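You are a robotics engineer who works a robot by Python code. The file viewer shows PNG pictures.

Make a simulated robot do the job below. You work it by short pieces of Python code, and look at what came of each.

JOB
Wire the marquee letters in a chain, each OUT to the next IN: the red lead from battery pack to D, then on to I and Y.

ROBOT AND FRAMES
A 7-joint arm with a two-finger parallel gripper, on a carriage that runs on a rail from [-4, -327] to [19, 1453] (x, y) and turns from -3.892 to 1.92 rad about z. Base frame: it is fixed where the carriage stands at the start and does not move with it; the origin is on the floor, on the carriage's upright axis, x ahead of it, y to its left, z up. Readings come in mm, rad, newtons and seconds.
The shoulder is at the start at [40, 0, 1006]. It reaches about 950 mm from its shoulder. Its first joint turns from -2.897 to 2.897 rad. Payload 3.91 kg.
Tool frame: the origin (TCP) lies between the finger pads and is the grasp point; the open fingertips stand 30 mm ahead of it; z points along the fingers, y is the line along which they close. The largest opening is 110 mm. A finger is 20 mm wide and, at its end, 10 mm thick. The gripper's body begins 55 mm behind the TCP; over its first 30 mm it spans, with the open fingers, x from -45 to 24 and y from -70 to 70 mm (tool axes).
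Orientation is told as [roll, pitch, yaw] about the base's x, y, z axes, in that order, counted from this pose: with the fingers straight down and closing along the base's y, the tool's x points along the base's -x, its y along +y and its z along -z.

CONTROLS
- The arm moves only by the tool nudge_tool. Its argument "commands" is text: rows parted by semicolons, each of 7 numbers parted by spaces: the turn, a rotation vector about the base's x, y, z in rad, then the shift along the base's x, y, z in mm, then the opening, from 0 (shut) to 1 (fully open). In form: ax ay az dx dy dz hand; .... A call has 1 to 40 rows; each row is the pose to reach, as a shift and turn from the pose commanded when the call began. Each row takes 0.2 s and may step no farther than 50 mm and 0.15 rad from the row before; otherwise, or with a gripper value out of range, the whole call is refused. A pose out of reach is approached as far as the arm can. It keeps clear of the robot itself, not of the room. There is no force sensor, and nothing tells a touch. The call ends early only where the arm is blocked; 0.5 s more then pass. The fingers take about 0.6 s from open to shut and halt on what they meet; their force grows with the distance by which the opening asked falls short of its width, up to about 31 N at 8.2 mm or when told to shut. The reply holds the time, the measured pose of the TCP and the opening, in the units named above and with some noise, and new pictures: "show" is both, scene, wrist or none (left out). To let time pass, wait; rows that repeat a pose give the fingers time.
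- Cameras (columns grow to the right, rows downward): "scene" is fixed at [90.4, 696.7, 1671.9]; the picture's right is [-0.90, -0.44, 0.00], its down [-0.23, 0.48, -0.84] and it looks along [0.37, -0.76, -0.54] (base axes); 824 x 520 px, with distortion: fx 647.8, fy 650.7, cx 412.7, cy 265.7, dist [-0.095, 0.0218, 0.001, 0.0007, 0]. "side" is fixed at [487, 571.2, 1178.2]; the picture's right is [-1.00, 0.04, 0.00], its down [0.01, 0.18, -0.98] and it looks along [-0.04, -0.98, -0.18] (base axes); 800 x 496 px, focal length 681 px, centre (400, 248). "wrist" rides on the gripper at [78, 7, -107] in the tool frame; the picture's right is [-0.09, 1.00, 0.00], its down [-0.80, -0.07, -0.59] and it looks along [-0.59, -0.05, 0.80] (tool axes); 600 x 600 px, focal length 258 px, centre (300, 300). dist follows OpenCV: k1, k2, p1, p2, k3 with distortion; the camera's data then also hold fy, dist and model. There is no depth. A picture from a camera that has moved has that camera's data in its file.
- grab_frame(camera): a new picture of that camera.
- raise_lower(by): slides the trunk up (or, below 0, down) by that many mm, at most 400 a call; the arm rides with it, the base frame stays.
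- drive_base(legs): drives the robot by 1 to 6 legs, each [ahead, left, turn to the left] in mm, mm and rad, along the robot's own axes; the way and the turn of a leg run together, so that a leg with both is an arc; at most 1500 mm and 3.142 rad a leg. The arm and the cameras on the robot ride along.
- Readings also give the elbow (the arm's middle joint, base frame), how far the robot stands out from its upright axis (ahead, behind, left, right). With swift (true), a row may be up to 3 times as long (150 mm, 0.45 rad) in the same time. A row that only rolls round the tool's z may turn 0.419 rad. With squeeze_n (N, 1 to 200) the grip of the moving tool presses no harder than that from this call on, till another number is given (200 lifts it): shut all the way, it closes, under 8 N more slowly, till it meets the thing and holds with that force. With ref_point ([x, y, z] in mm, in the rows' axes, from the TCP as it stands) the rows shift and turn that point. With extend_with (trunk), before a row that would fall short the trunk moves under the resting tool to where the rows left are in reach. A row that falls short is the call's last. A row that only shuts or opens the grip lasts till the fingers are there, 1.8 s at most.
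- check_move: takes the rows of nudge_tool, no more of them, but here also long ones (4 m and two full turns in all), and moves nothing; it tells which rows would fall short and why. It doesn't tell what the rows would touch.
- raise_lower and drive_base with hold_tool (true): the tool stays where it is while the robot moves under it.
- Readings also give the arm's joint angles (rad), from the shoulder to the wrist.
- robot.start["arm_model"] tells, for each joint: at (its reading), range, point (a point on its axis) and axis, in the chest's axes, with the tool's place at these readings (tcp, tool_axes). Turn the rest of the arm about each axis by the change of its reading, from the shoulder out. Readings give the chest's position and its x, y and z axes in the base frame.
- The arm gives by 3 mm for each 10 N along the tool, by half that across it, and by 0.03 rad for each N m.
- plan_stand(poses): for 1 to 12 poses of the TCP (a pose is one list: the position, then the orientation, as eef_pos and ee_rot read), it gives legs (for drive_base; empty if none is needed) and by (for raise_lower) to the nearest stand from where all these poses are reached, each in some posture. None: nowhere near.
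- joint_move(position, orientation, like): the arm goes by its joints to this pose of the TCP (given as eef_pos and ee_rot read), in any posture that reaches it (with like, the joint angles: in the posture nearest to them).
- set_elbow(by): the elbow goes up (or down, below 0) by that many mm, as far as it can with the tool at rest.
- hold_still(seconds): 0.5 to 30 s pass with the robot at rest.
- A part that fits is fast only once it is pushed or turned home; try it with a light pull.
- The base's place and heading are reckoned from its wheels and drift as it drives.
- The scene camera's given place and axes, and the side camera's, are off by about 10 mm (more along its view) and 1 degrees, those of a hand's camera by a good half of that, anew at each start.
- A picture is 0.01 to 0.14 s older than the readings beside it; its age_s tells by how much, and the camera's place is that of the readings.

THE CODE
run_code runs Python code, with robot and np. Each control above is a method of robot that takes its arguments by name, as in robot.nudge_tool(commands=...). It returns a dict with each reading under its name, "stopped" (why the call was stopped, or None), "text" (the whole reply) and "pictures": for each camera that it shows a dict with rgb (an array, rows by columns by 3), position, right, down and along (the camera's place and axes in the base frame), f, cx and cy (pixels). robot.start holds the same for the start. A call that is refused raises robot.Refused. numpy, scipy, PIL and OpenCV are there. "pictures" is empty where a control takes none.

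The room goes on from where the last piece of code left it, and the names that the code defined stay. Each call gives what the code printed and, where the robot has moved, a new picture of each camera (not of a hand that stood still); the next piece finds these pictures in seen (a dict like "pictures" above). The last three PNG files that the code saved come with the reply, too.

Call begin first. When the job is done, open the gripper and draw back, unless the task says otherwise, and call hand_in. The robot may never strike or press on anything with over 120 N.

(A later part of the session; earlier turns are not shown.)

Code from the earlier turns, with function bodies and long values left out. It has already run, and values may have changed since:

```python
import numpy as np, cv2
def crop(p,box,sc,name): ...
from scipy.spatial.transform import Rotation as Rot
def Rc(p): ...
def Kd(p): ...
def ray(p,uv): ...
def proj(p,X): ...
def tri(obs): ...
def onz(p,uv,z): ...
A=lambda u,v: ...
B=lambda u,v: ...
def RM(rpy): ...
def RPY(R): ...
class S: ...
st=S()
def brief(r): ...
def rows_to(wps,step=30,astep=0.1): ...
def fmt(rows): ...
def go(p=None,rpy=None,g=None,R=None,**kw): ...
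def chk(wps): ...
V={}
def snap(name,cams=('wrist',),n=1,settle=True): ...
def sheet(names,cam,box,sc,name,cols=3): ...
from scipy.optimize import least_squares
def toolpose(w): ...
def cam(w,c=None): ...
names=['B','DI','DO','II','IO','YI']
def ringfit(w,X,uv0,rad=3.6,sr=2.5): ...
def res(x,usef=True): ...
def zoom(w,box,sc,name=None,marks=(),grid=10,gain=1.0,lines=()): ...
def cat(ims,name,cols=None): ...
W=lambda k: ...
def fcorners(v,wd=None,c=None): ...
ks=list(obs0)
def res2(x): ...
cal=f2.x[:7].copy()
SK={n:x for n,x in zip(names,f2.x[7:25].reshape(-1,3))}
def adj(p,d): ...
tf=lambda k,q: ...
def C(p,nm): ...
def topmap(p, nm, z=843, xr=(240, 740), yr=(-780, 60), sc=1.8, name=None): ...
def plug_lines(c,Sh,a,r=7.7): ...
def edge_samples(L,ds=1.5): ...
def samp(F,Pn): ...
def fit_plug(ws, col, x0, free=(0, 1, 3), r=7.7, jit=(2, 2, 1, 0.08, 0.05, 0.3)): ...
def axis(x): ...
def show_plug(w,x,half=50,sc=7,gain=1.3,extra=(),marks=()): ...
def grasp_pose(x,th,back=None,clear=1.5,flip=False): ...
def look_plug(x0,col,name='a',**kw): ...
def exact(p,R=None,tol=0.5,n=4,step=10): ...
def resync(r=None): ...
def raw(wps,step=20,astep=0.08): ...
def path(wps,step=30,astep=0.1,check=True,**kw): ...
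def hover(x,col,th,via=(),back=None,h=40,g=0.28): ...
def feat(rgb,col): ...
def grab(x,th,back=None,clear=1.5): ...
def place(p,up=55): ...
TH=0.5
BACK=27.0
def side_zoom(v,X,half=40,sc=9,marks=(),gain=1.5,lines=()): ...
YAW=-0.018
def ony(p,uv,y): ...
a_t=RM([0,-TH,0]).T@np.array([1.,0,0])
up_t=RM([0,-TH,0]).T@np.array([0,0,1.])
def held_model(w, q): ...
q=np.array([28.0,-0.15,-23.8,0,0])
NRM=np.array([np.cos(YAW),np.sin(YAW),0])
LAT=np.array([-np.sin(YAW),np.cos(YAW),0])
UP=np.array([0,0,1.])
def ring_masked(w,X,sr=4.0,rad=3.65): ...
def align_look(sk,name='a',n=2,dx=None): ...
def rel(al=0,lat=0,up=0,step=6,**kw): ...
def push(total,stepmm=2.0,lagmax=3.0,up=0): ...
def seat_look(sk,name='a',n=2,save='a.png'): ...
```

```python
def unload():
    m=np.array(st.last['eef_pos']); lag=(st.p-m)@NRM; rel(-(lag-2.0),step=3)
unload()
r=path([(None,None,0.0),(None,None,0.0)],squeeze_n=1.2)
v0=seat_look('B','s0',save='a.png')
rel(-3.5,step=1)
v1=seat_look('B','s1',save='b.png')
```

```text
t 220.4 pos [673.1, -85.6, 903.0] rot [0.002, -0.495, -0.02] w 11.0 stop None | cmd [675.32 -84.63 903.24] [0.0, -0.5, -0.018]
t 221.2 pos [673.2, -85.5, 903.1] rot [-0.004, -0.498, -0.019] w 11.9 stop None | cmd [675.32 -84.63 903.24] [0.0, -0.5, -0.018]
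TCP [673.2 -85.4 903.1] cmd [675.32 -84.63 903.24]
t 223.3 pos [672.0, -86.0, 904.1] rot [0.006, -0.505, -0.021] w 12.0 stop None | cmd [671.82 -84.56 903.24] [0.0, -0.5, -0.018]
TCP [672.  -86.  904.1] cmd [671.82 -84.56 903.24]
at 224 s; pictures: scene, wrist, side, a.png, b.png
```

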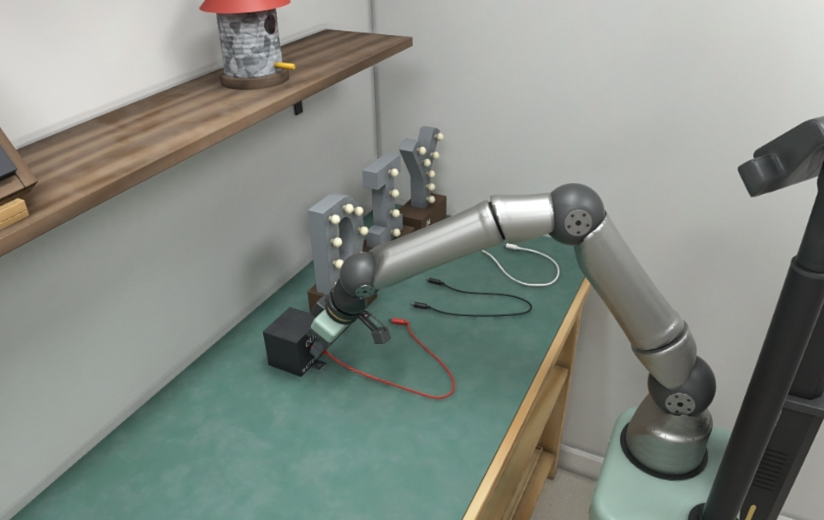

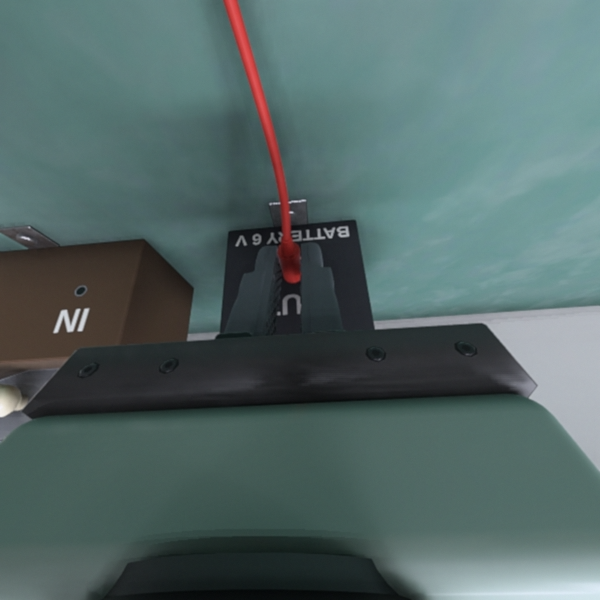

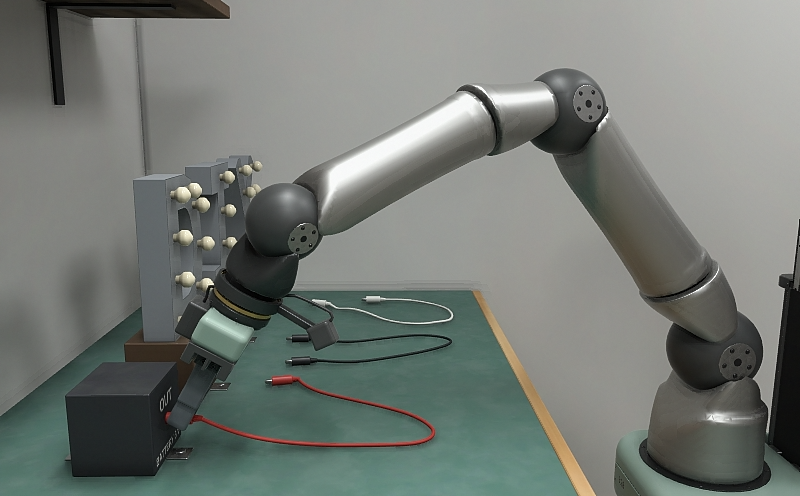

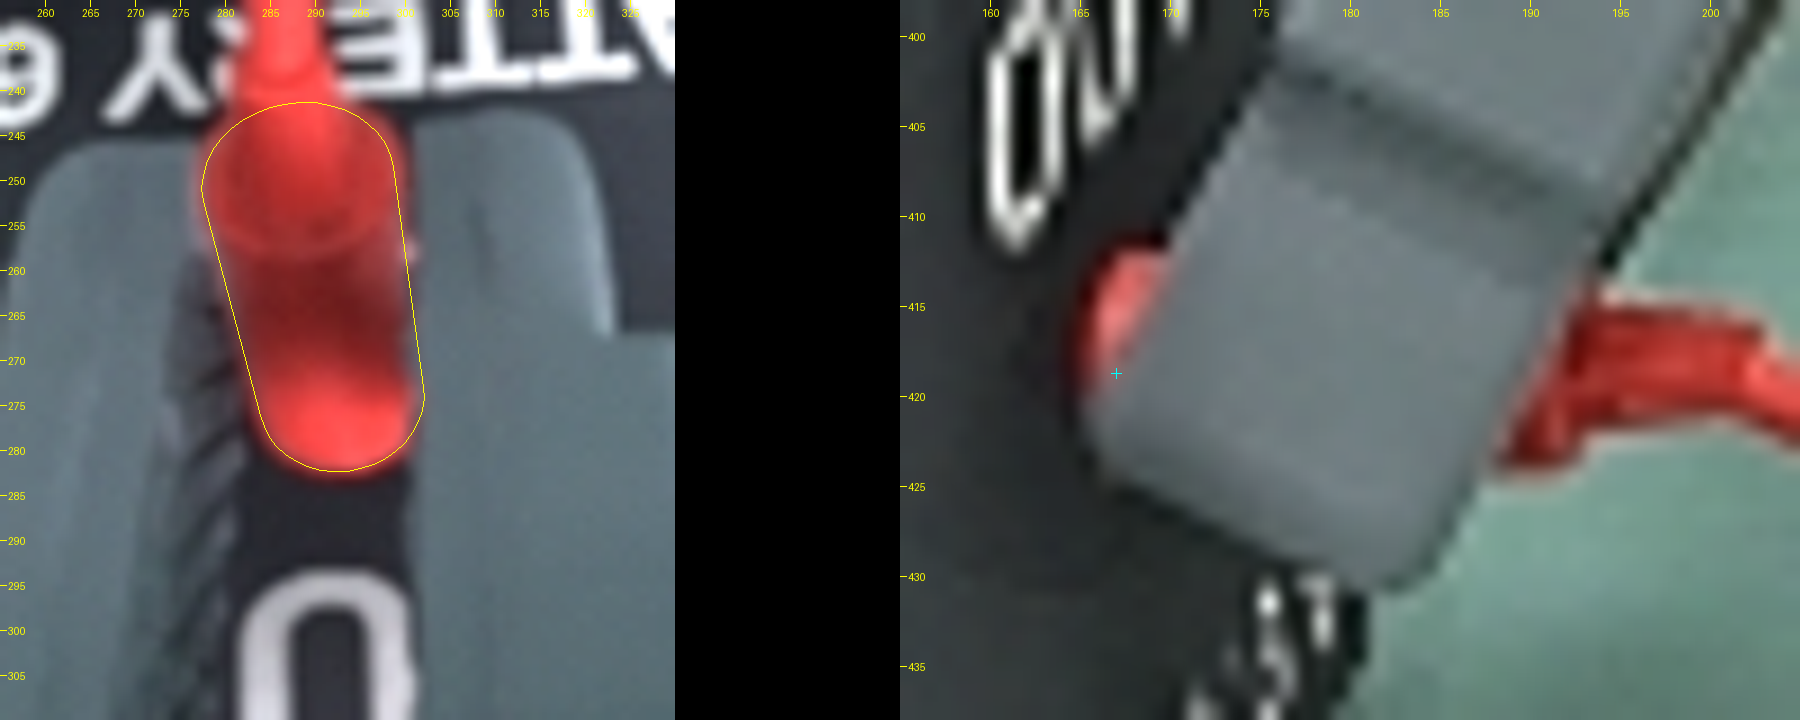

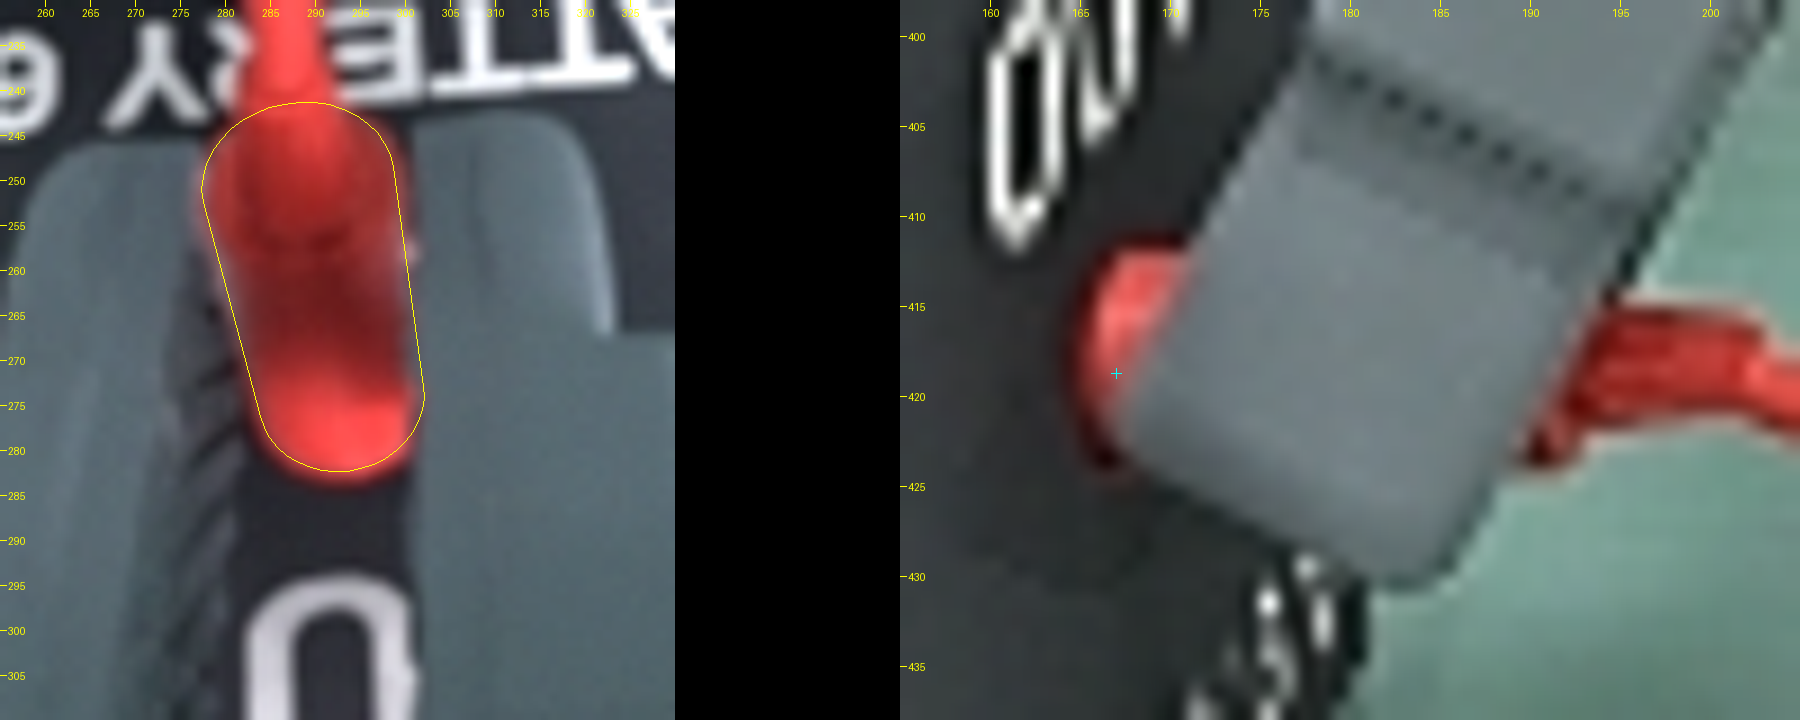

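```python
def release():
    path([(None,None,0.17),(None,None,0.22),(None,None,0.27)],quiet=True)
    path([(st.p-NRM*10+UP*18,None,None),(st.p-NRM*55+UP*45,None,None)],step=10,squeeze_n=200)
release()
v=snap('after',('wrist','side','scene'),2)
# use eef readings for the camera pose
for k,vv in V.items():
    if 'wrist' in vv: vv['wrist']['tp']=(vv['p'],vv['R'])
_snap=snap
def snap(*a,**k):
    v=_snap(*a,**k)
    if 'wrist' in v: v['wrist']['tp']=(v['p'],v['R'])
    return v
_toolpose=toolpose
def toolpose(w): return w['tp'] if 'tp' in w else _toolpose(w)
f=least_squares(res,np.r_[cal,np.ravel([SK[n] for n in names])],args=(False,),loss='soft_l1',f_scale=0.5,x_scale='jac')
r=f.fun[:-7].reshape(-1,2); print('cal',np.round(f.x[:7],4).tolist(),'rms',r.std(0)); print(f.x[7:].reshape(-1,3))
f2=least_squares(res2,np.r_[cal,np.ravel([SK[n] for n in names]),np.zeros(6*len(ks))],x_scale='jac')
print(np.round(f2.x[:7],4).tolist(),'chi',f2.fun.std()); print(f2.x[7:25].reshape(-1,3)); print(f2.x[25:].reshape(-1,6).std(0)*[1,1,1,1e3,1e3,1e3])
zoom(v['side'],(140,350,340,460),7,'a.png',gain=1.5); topmap(v['scene'],'scene',name='b.png');
```

```text
t 227.0 pos [615.1, -83.3, 948.8] rot [0.002, -0.502, -0.019] w 29.1 stop None | cmd [616.83 -83.57 948.24] [0.0, -0.5, -0.018]
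cal [-6.1989, 5.1703, 1.6222, -0.0094, 0.0001, -0.0025, -0.0] rms [0.63 0.77]
[[ 698.99  -85.91  880.26]
 [ 697.49 -226.58  880.06]
 [ 694.96 -306.08  880.92]
 [ 694.85 -416.83  879.87]
 [ 691.74 -494.85  881.03]
 [ 691.3  -606.68  880.3 ]]
[-7.1505, 4.3378, 2.0801, -0.0075, 0.0023, -0.0027, -0.0009] chi 0.5186557290303211
[[ 699.58  -85.99  879.94]
 [ 697.66 -226.25  880.08]
 [ 696.6  -306.42  880.12]
 [ 695.27 -416.71  880.12]
 [ 693.35 -495.96  880.54]
 [ 692.53 -606.72  880.31]]
[0.41 0.38 0.37 0.93 1.37 0.93]
at 228 s; pictures: scene, wrist, side, a.png, b.png
```

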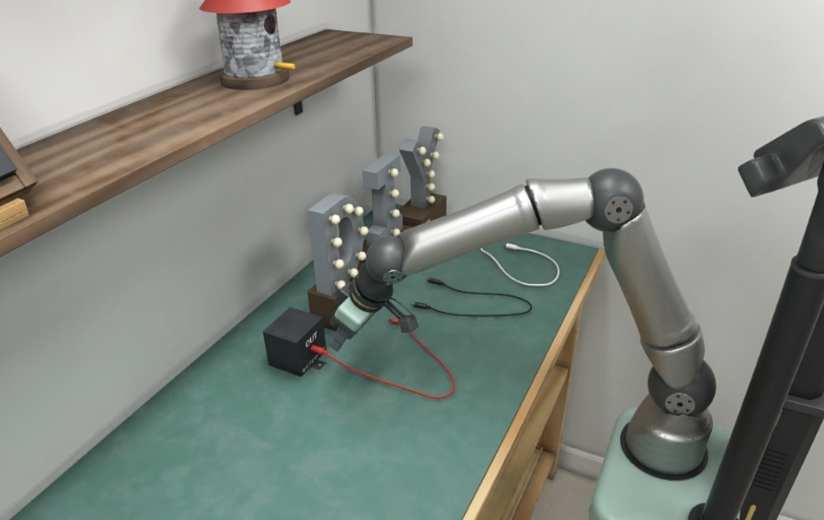

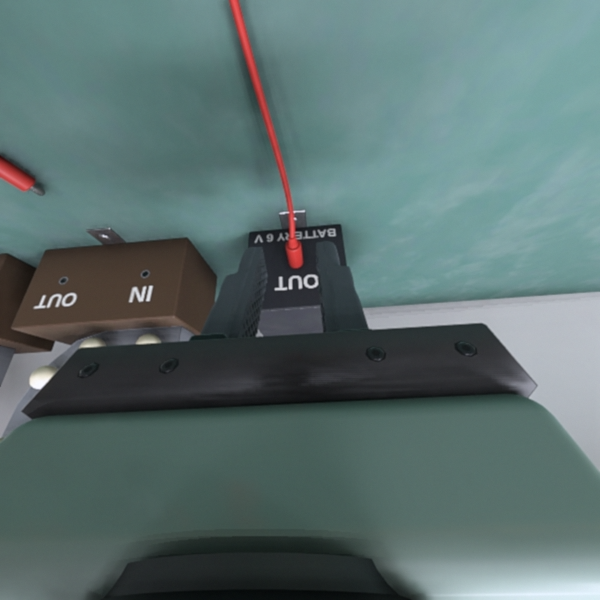

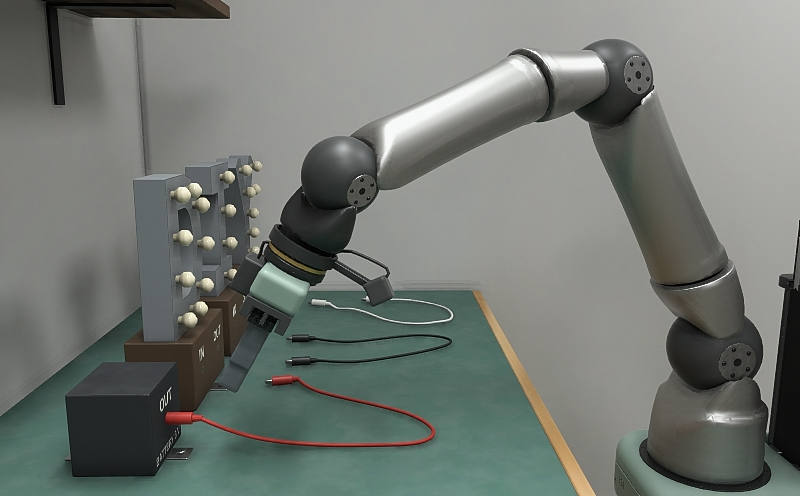

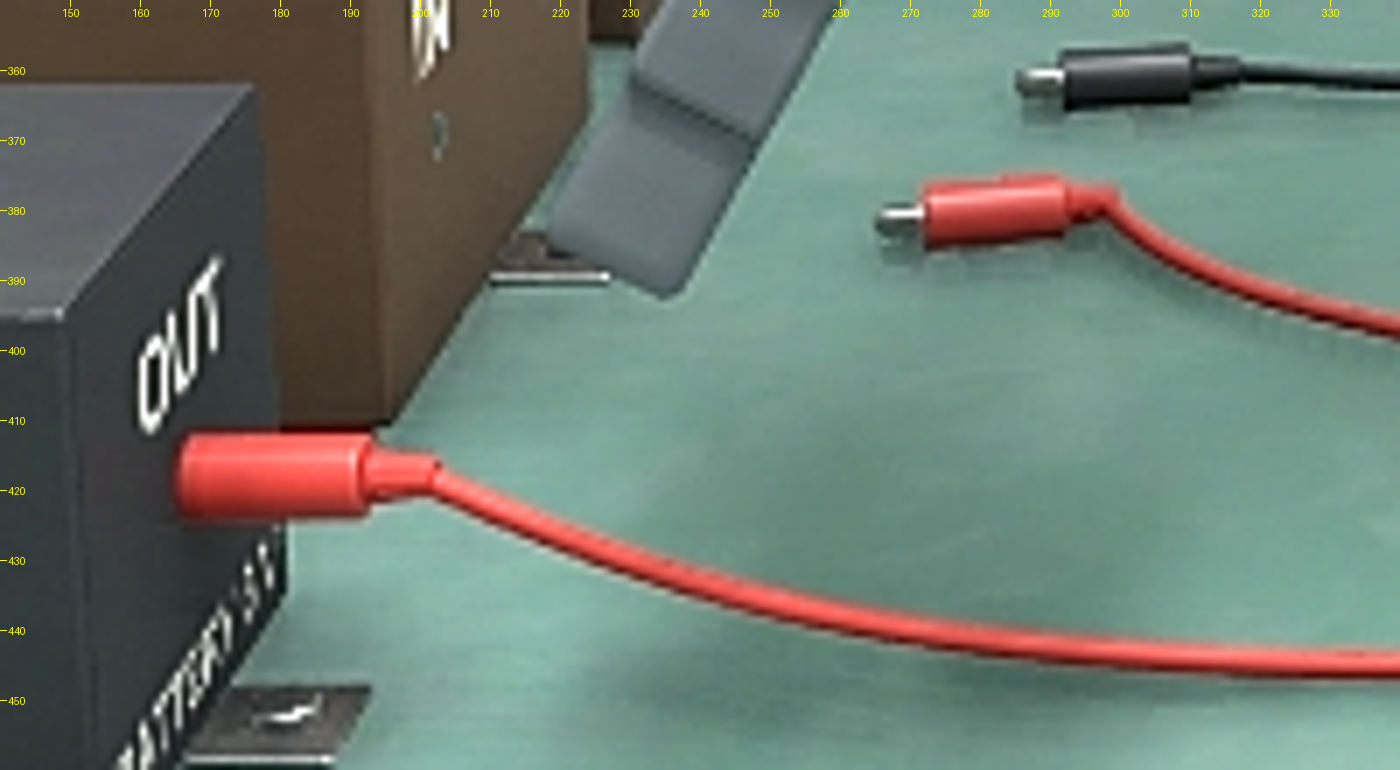

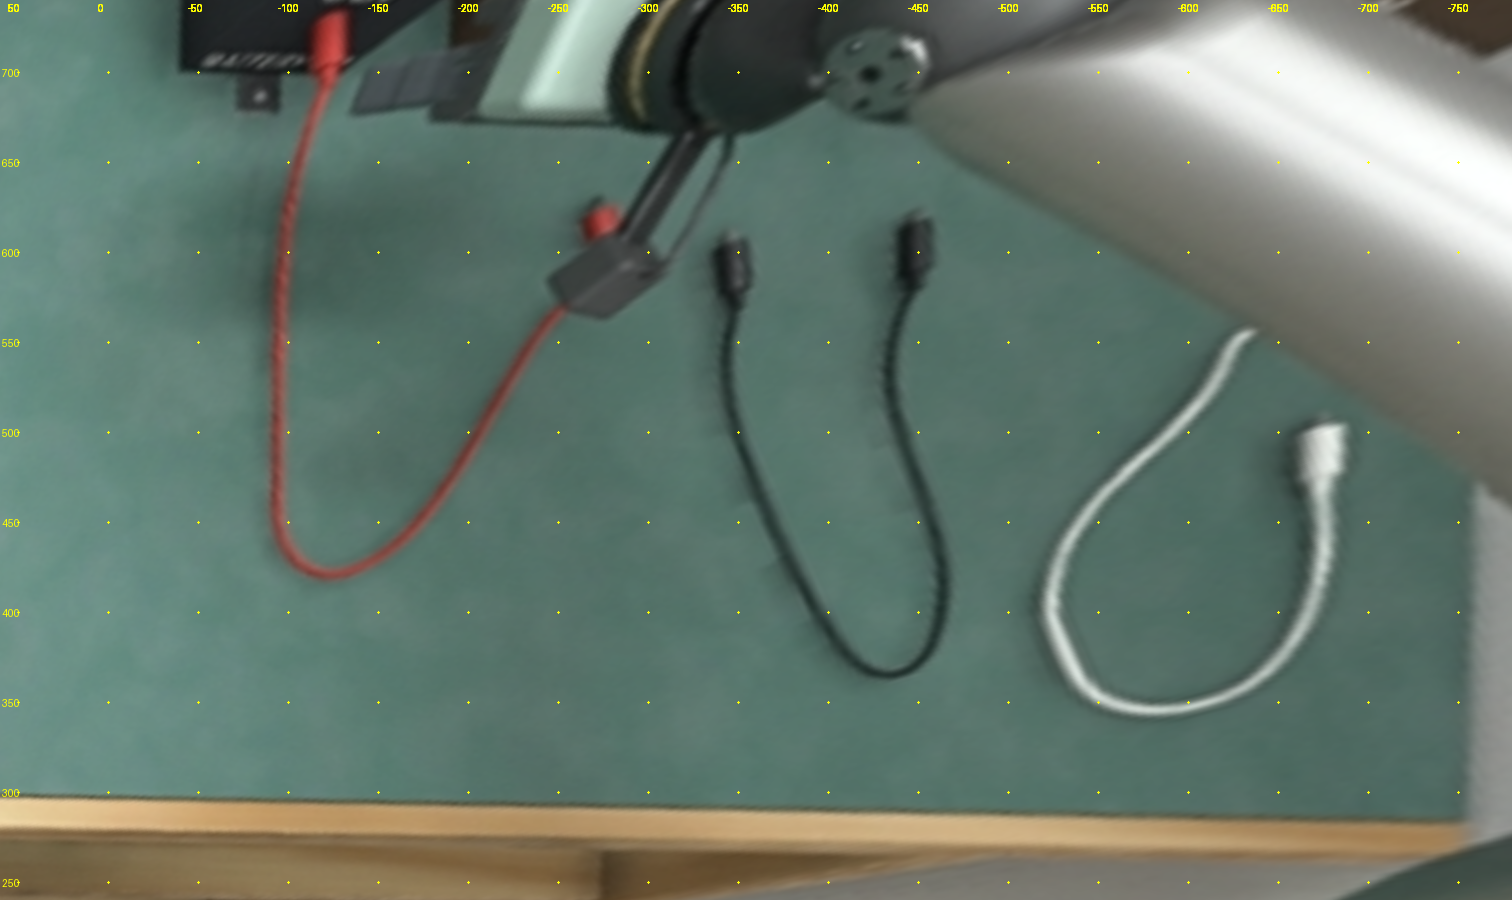

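```python
def toolpose(w):
    p1,R1=_toolpose(w)
    if 'tp' not in w: return p1,R1
    p2,R2=w['tp']; return (p1+p2)/2,Rot.from_matrix([R1,R2]).mean().as_matrix()
g=least_squares(lambda X:res(np.r_[cal,X])[:-7],np.ravel([SK[n] for n in names])); print(g.x.reshape(-1,3),g.fun.std())
SK0=dict(SK); SK={n:x for n,x in zip(names,g.x.reshape(-1,3))}
def from_side(v,uv_sh,uv_rear):
    cs=C(v['side'],'side'); a=onz(cs,uv_sh,845); b=onz(cs,uv_rear,845); print(a,b); return [a[0],a[1],np.arctan2(*(a-b)[[1,0]])]
x0=from_side(v,(272.5,381),(298,378.5)); print(x0)
x=hover(x0,'red',TH,back=BACK,g=0.26,via=[([580,-200,960],None,None)])
```

```text
[[ 700.31  -86.5   879.73]
 [ 698.16 -227.08  880.  ]
 [ 696.03 -306.88  880.54]
 [ 694.48 -417.16  880.47]
 [ 691.99 -495.93  881.26]
 [ 691.25 -606.56  880.84]] 0.5051941460520871
[ 619.22 -271.58  845.  ] [ 586.5  -279.02  845.  ]
[np.float64(619.2153976792365), np.float64(-271.58308218730474), np.float64(0.22357251509102802)]
t 229.7 pos [590.5, -278.9, 911.1] rot [0.001, -0.498, 0.222] w 29.1 stop None | cmd [ 592.89 -277.57  913.22] [0.0, -0.5, 0.224]
plug [ 620.16 -268.83  847.1 ] yaw 0.215 score 66.7
t 230.8 pos [592.0, -274.4, 886.5] rot [0.001, -0.498, 0.222] w 29.1 stop None | cmd [ 593.78 -274.59  889.22] [0.0, -0.5, 0.215]
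plug [ 619.92 -269.34  847.1 ] yaw 0.209 score 67.8
[0.483, 0.312, 0.504, 1.894, -0.059, 0.487, -0.209]
at 231 s; pictures: scene, wrist, side, a.png
```

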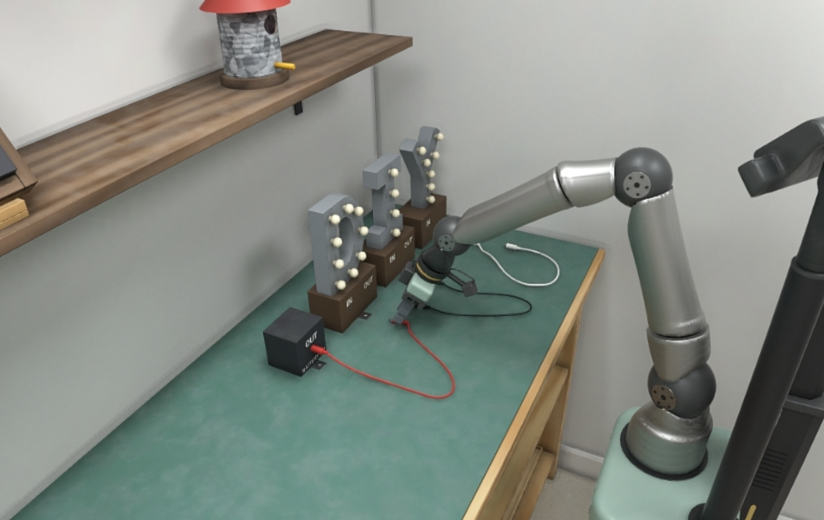

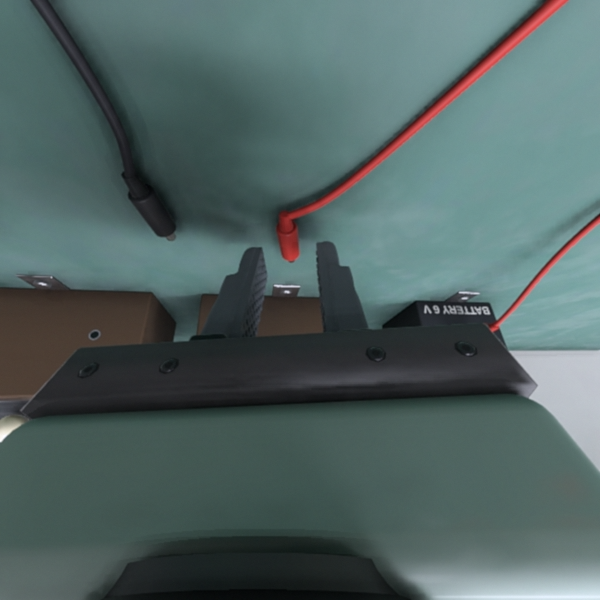

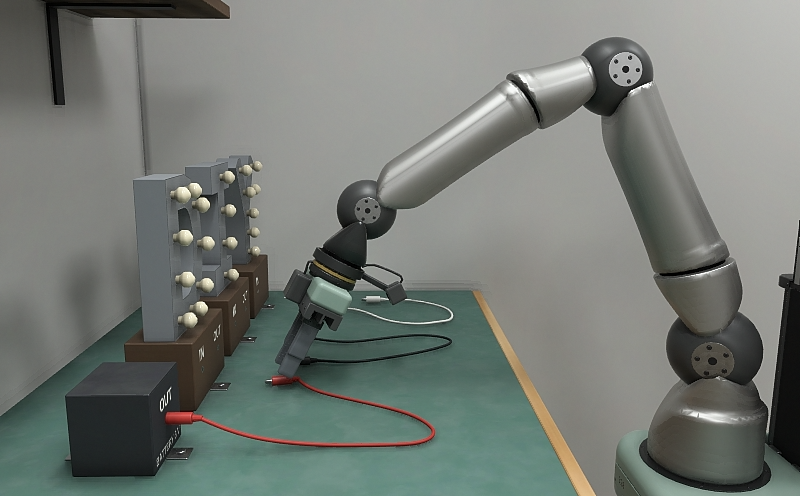

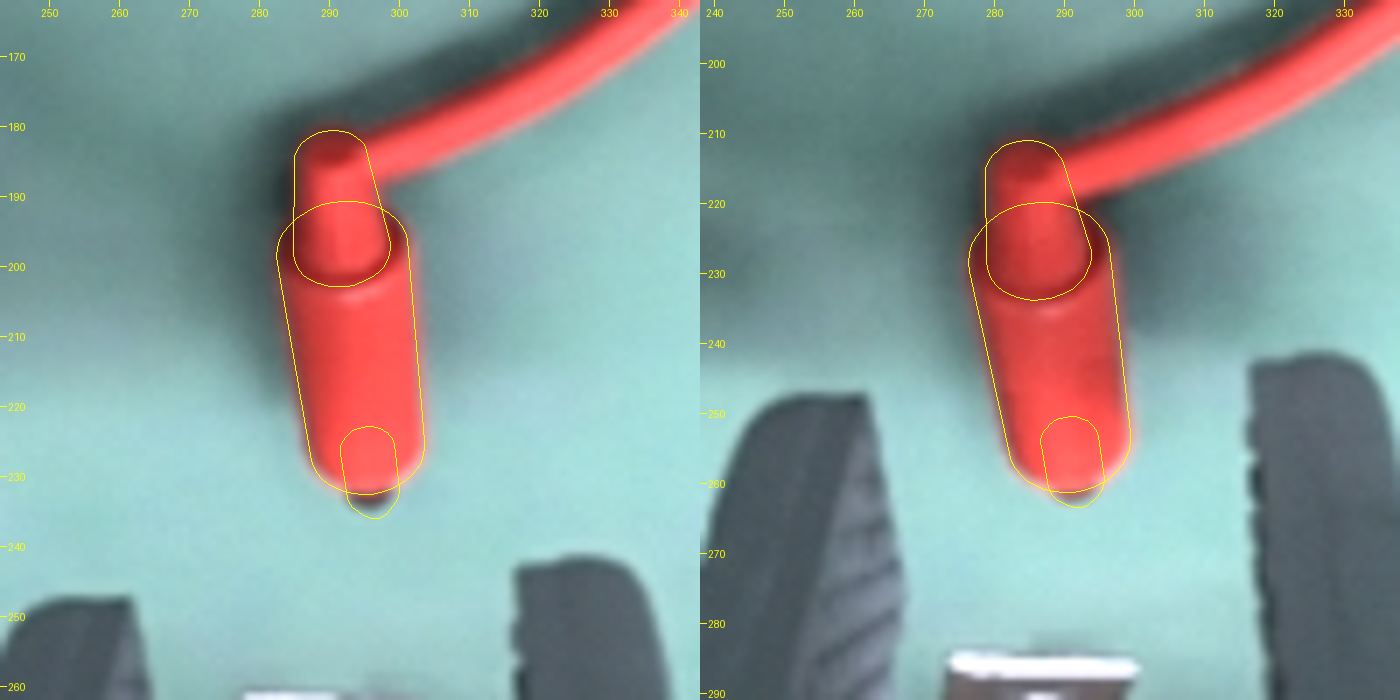

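```python
def touch_down(x,col):
    gp,gR=grasp_pose(x,TH,back=BACK,clear=0)
    off=st.p-np.array(st.last['eef_pos']); off[2]=0; go(gp+off+[0,0,6],R=gR,step=6,quiet=True)
    off=0.5*off+0.5*(st.p-np.array(st.last['eef_pos'])); off[2]=0
    zs=[]
    for dz in (2.5,1,-0.5,-2,-3.5):
        r=go(gp+off+[0,0,dz],quiet=True); zs.append((round(st.p[2],1),r['eef_pos'][2]))
        if len(zs)>1 and zs[-1][1]-zs[-1][0]>1.2 and zs[-2][1]-zs[-1][1]<0.3: break
    print('cmd z, read z',zs); zc=zs[-1][1]
    v=snap('pre',('wrist','side')); p,R=toolpose(v['wrist'])
    x2=x.copy(); x2[2]=p[2]-23.9
    x2,sc=fit_plug([v['wrist']],col,x2); d=x2[:3]-p; yaw=RPY(R)[2]
    al=d@[np.cos(yaw),np.sin(yaw),0]; la=d@[-np.sin(yaw),np.cos(yaw),0]
    print('in hand: along %.1f lat %.1f dyaw %.3f score %.0f'%(al,la,x2[3]-yaw,sc))
    return x2,al,la,zc,v
def close_on(x2,al,la,zc):
    yaw=RPY(st.R)[2]; A_=np.array([np.cos(yaw),np.sin(yaw),0]); L_=np.array([-np.sin(yaw),np.cos(yaw),0])
    p=st.p.copy(); p[2]=zc+0.6
    if abs(al-27.7)>1.0: p+=A_*(al-27.7)
    p+=L_*la*0.7
    go(p); path([(None,None,0.0),(None,None,0.0)])
    v=snap('held',('wrist','side')); assert 9.5<v['w']<12.5; return v
def held_pic(v,name,col=None):
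    w=v['wrist']; Sh,a=held_model(w,q)
    i1=zoom(w,(255,230,330,305),10,gain=1.7,lines=[(L_,'yellow') for L_ in plug_lines(cam(w),Sh,a,5.8)],grid=5)
    cat([i1,side_zoom(v,Sh-a*8,25,15,gain=1.7)],name)
x2,al,la,zc,vp=touch_down(x,'red')
v=close_on(x2,al,la,zc)
def carry(sk,d=12,via=()):
    R=RM([0,-TH,YAW]); tipo=R@(a_t*(q[0]+9)+np.array([0,q[1],0])+up_t*q[2]); tgt=SK[sk]-tipo-NRM*d+np.array([1.5,1.0,0.3])
    path([(st.p+[0,0,25],None,None)]+list(via)+[(tgt-NRM*25,R,None),(tgt,R,None)],step=12,astep=0.06)
carry('DI')
v=align_look('DI'); held_pic(v,'b.png')
```

```text
cmd z, read z [(np.float64(874.2), 873.8), (np.float64(872.7), 872.8), (np.float64(871.2), 871.9), (np.float64(869.7), 871.8)]
in hand: along 27.2 lat 0.8 dyaw 0.004 score 66
t 235.1 pos [592.7, -276.2, 870.9] rot [0.002, -0.5, 0.212] w 29.1 stop None | cmd [ 594.62 -274.71  872.4 ] [0.0, -0.5, 0.209]
t 235.9 pos [592.6, -276.2, 870.9] rot [0.002, -0.5, 0.212] w 11.0 stop None | cmd [ 594.62 -274.71  872.4 ] [0.0, -0.5, 0.209]
t 239.0 pos [650.0, -228.0, 904.9] rot [-0.001, -0.502, -0.013] w 11.0 stop None | cmd [ 650.67 -225.05  904.1 ] [-0.0, -0.5, -0.018]
wrist: ring [297.68 287.39] pred [296.68 287.14] sc 155 n 24 | socket-tip along 11.20 lat 1.37 up -0.88 | TCP [ 649.8 -228.   904.8]
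at 240 s; pictures: scene, wrist, side, a.png, b.png
```

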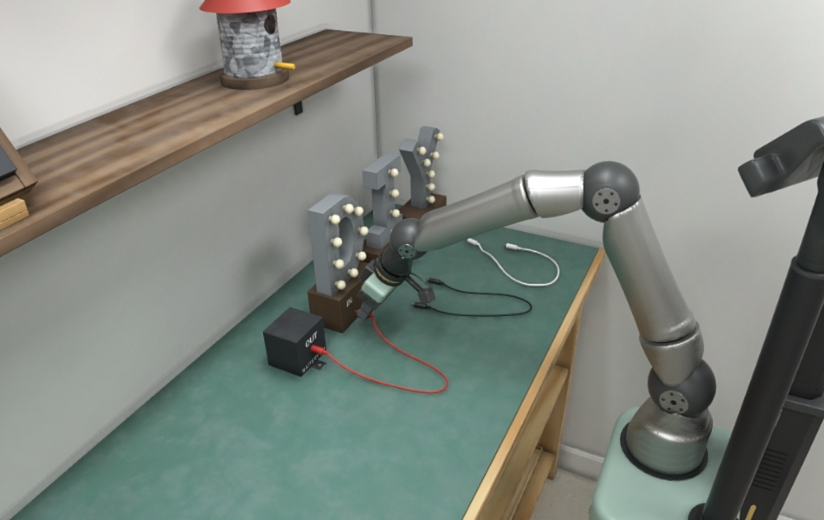

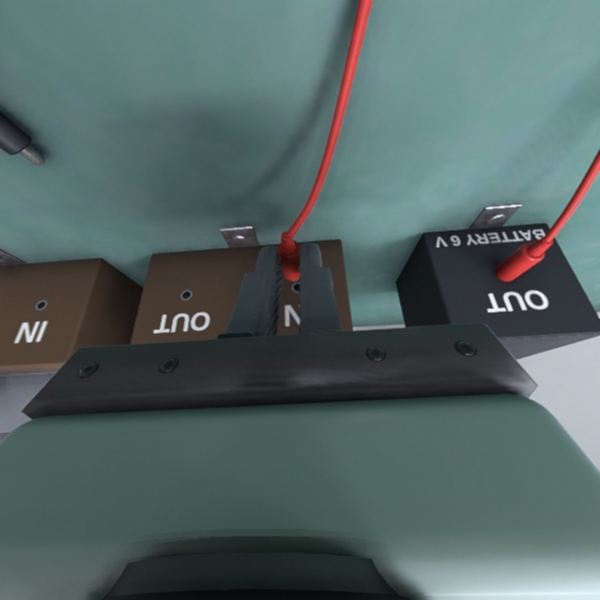

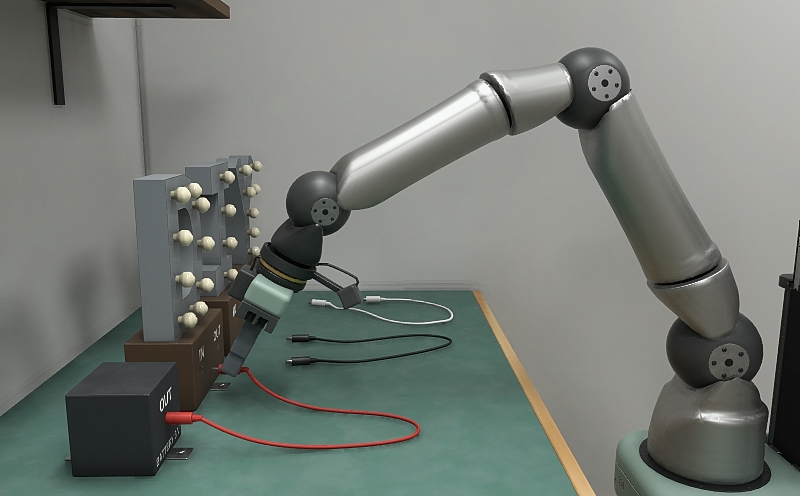

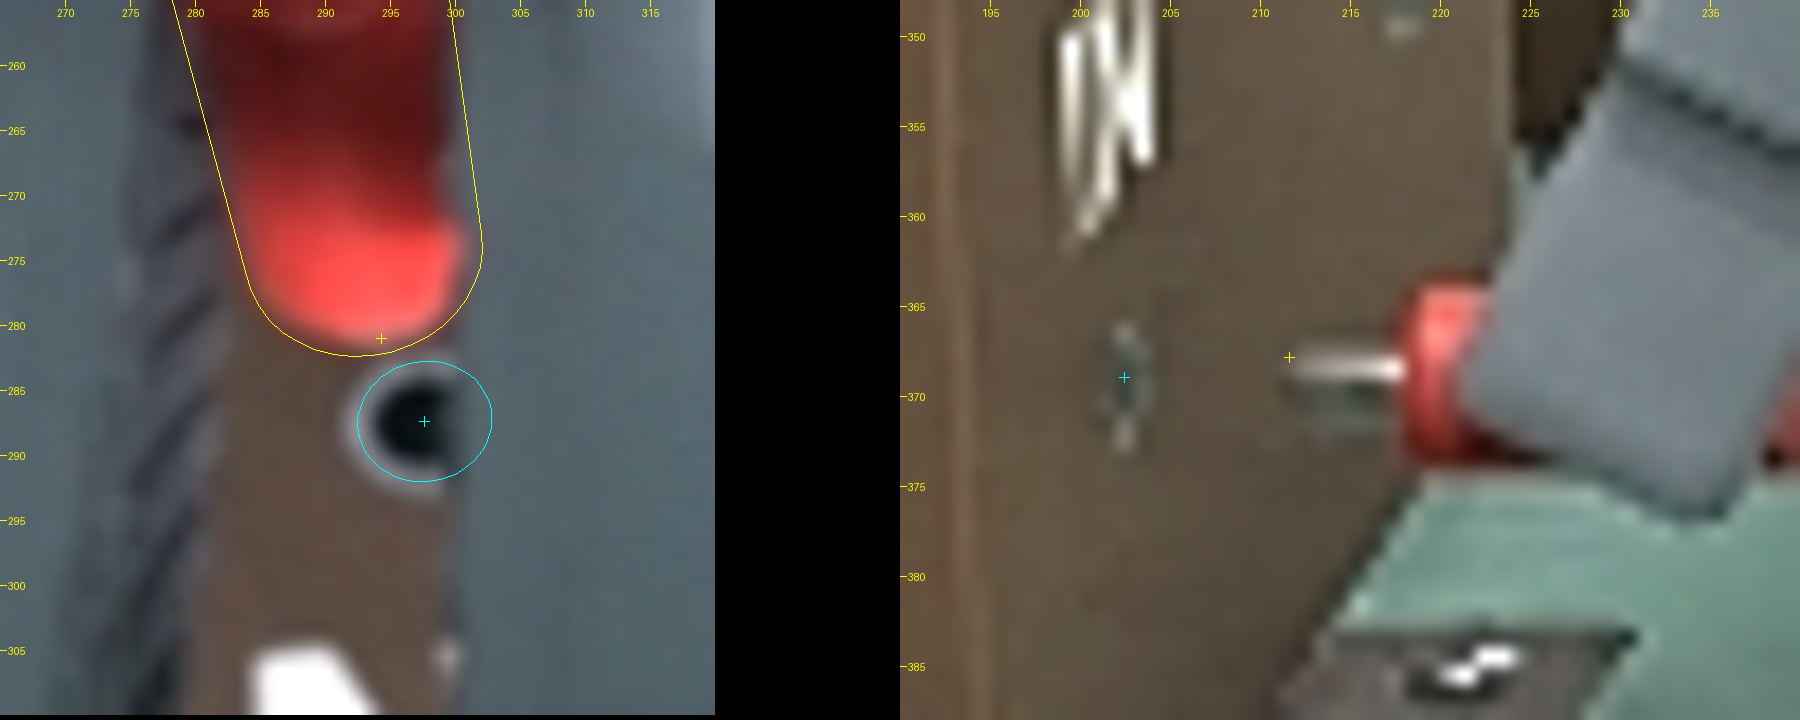

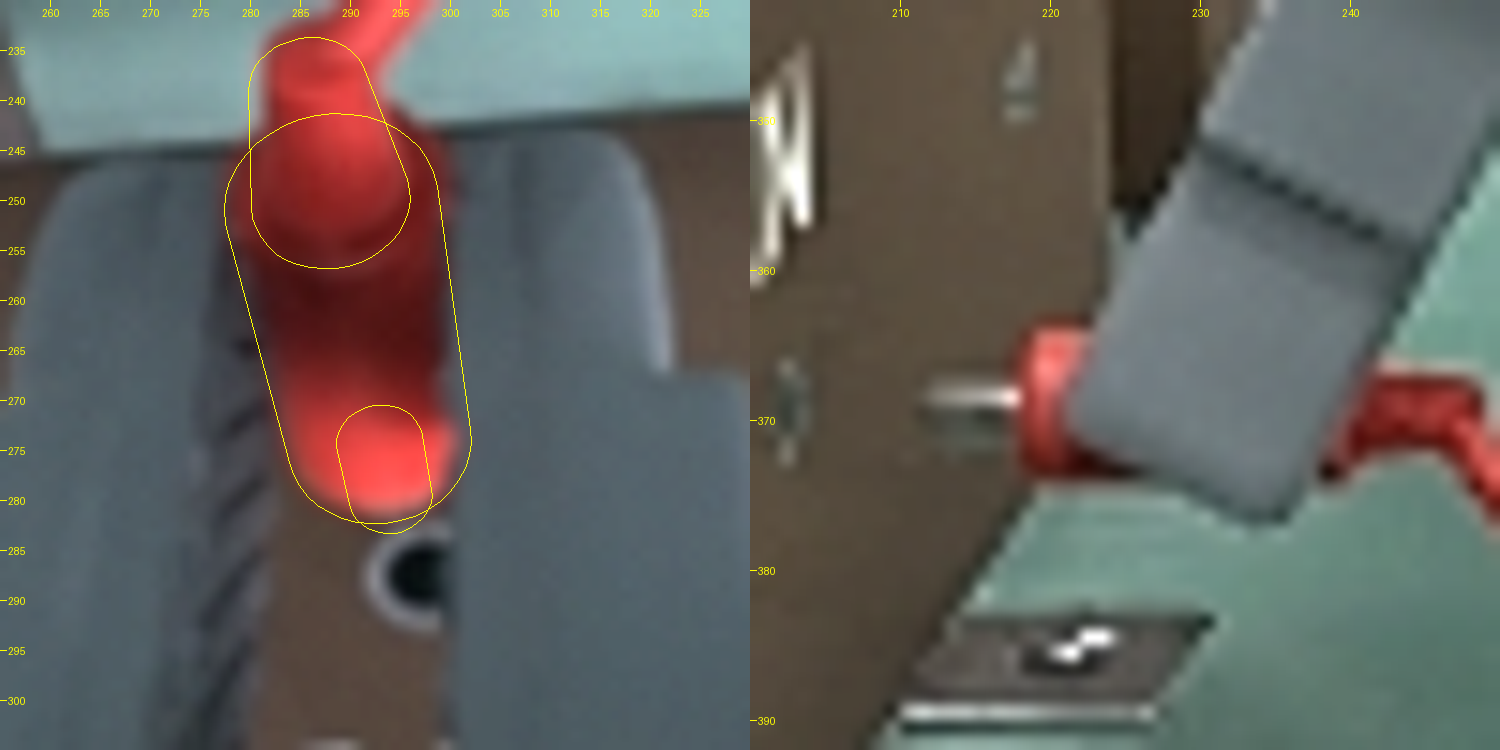

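```python
q=np.array([28.0,-0.1,-24.8,0,0])
rel(7,1.4,0.3,step=3)
v=align_look('DI')
```

```text
t 240.4 pos [657.4, -223.3, 905.1] rot [-0.002, -0.501, -0.013] w 11.0 stop None | cmd [ 657.69 -223.78  904.4 ] [-0.0, -0.5, -0.018]
wrist: ring [293.29 283.66] pred [290.89 283.26] sc 161 n 29 | socket-tip along 3.95 lat -1.12 up 0.78 | TCP [ 657.3 -223.5  905. ]
at 241 s; pictures: scene, wrist, side, a.png
```

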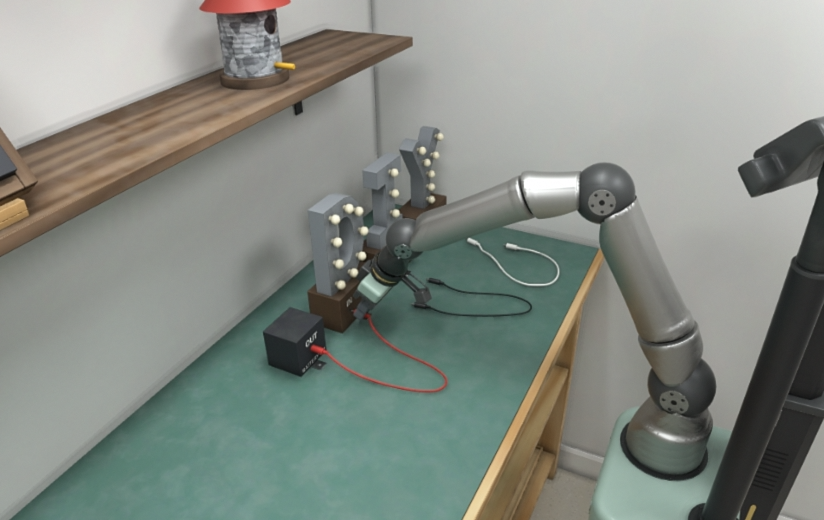

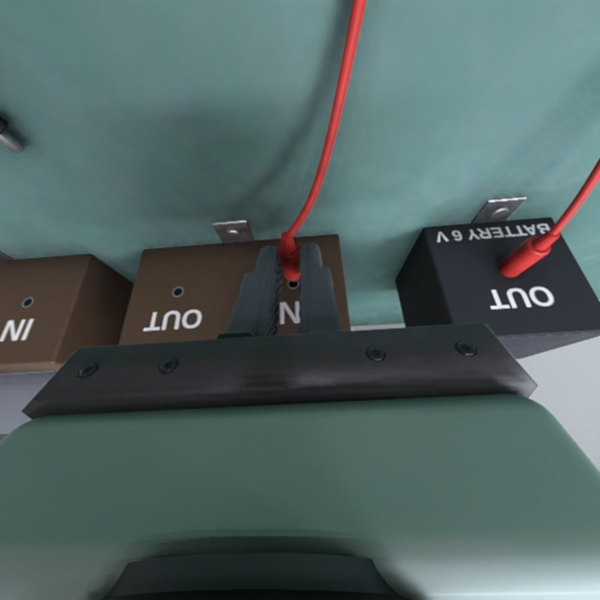

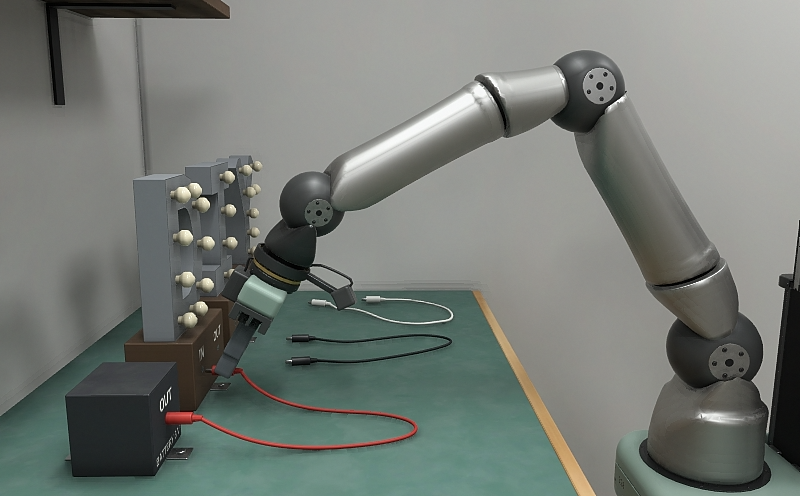

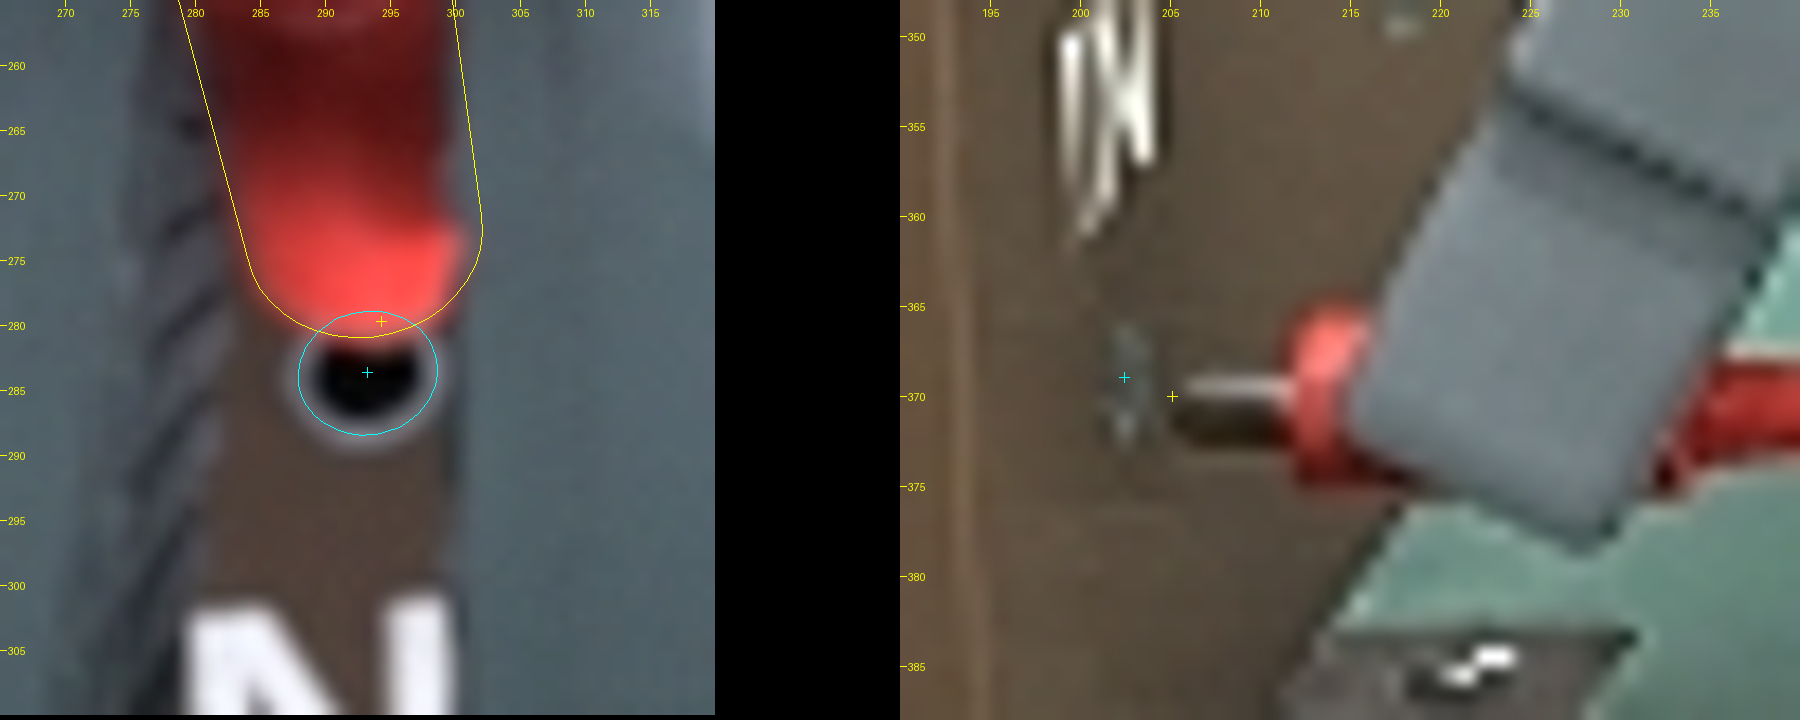

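```python
def trim(sk,v,d=3.0,tol=0.4,n=6,ub=0.0):
    for i in range(n):
        e=v['e']+[0,0,ub]
        if abs(e[1])<tol and abs(e[2])<tol and e[0]<d+1.6: print('aligned'); break
        rel(max(e[0]-d,-1)*0.7,np.clip(e[1],-2.5,2.5)*0.75,np.clip(e[2],-2.5,2.5)*0.75,step=3,quiet=True)
        v=align_look(sk,n=1)
    return v
v=trim('DI',v,ub=0.2)
```

```text
wrist: ring [294.34 281.84] pred [294.24 281.99] sc 147 n 20 | socket-tip along 3.94 lat -0.37 up -0.56 | TCP [ 657.3 -225.3  905.6]
aligned
at 242 s; pictures: scene, wrist, side, a.png
```

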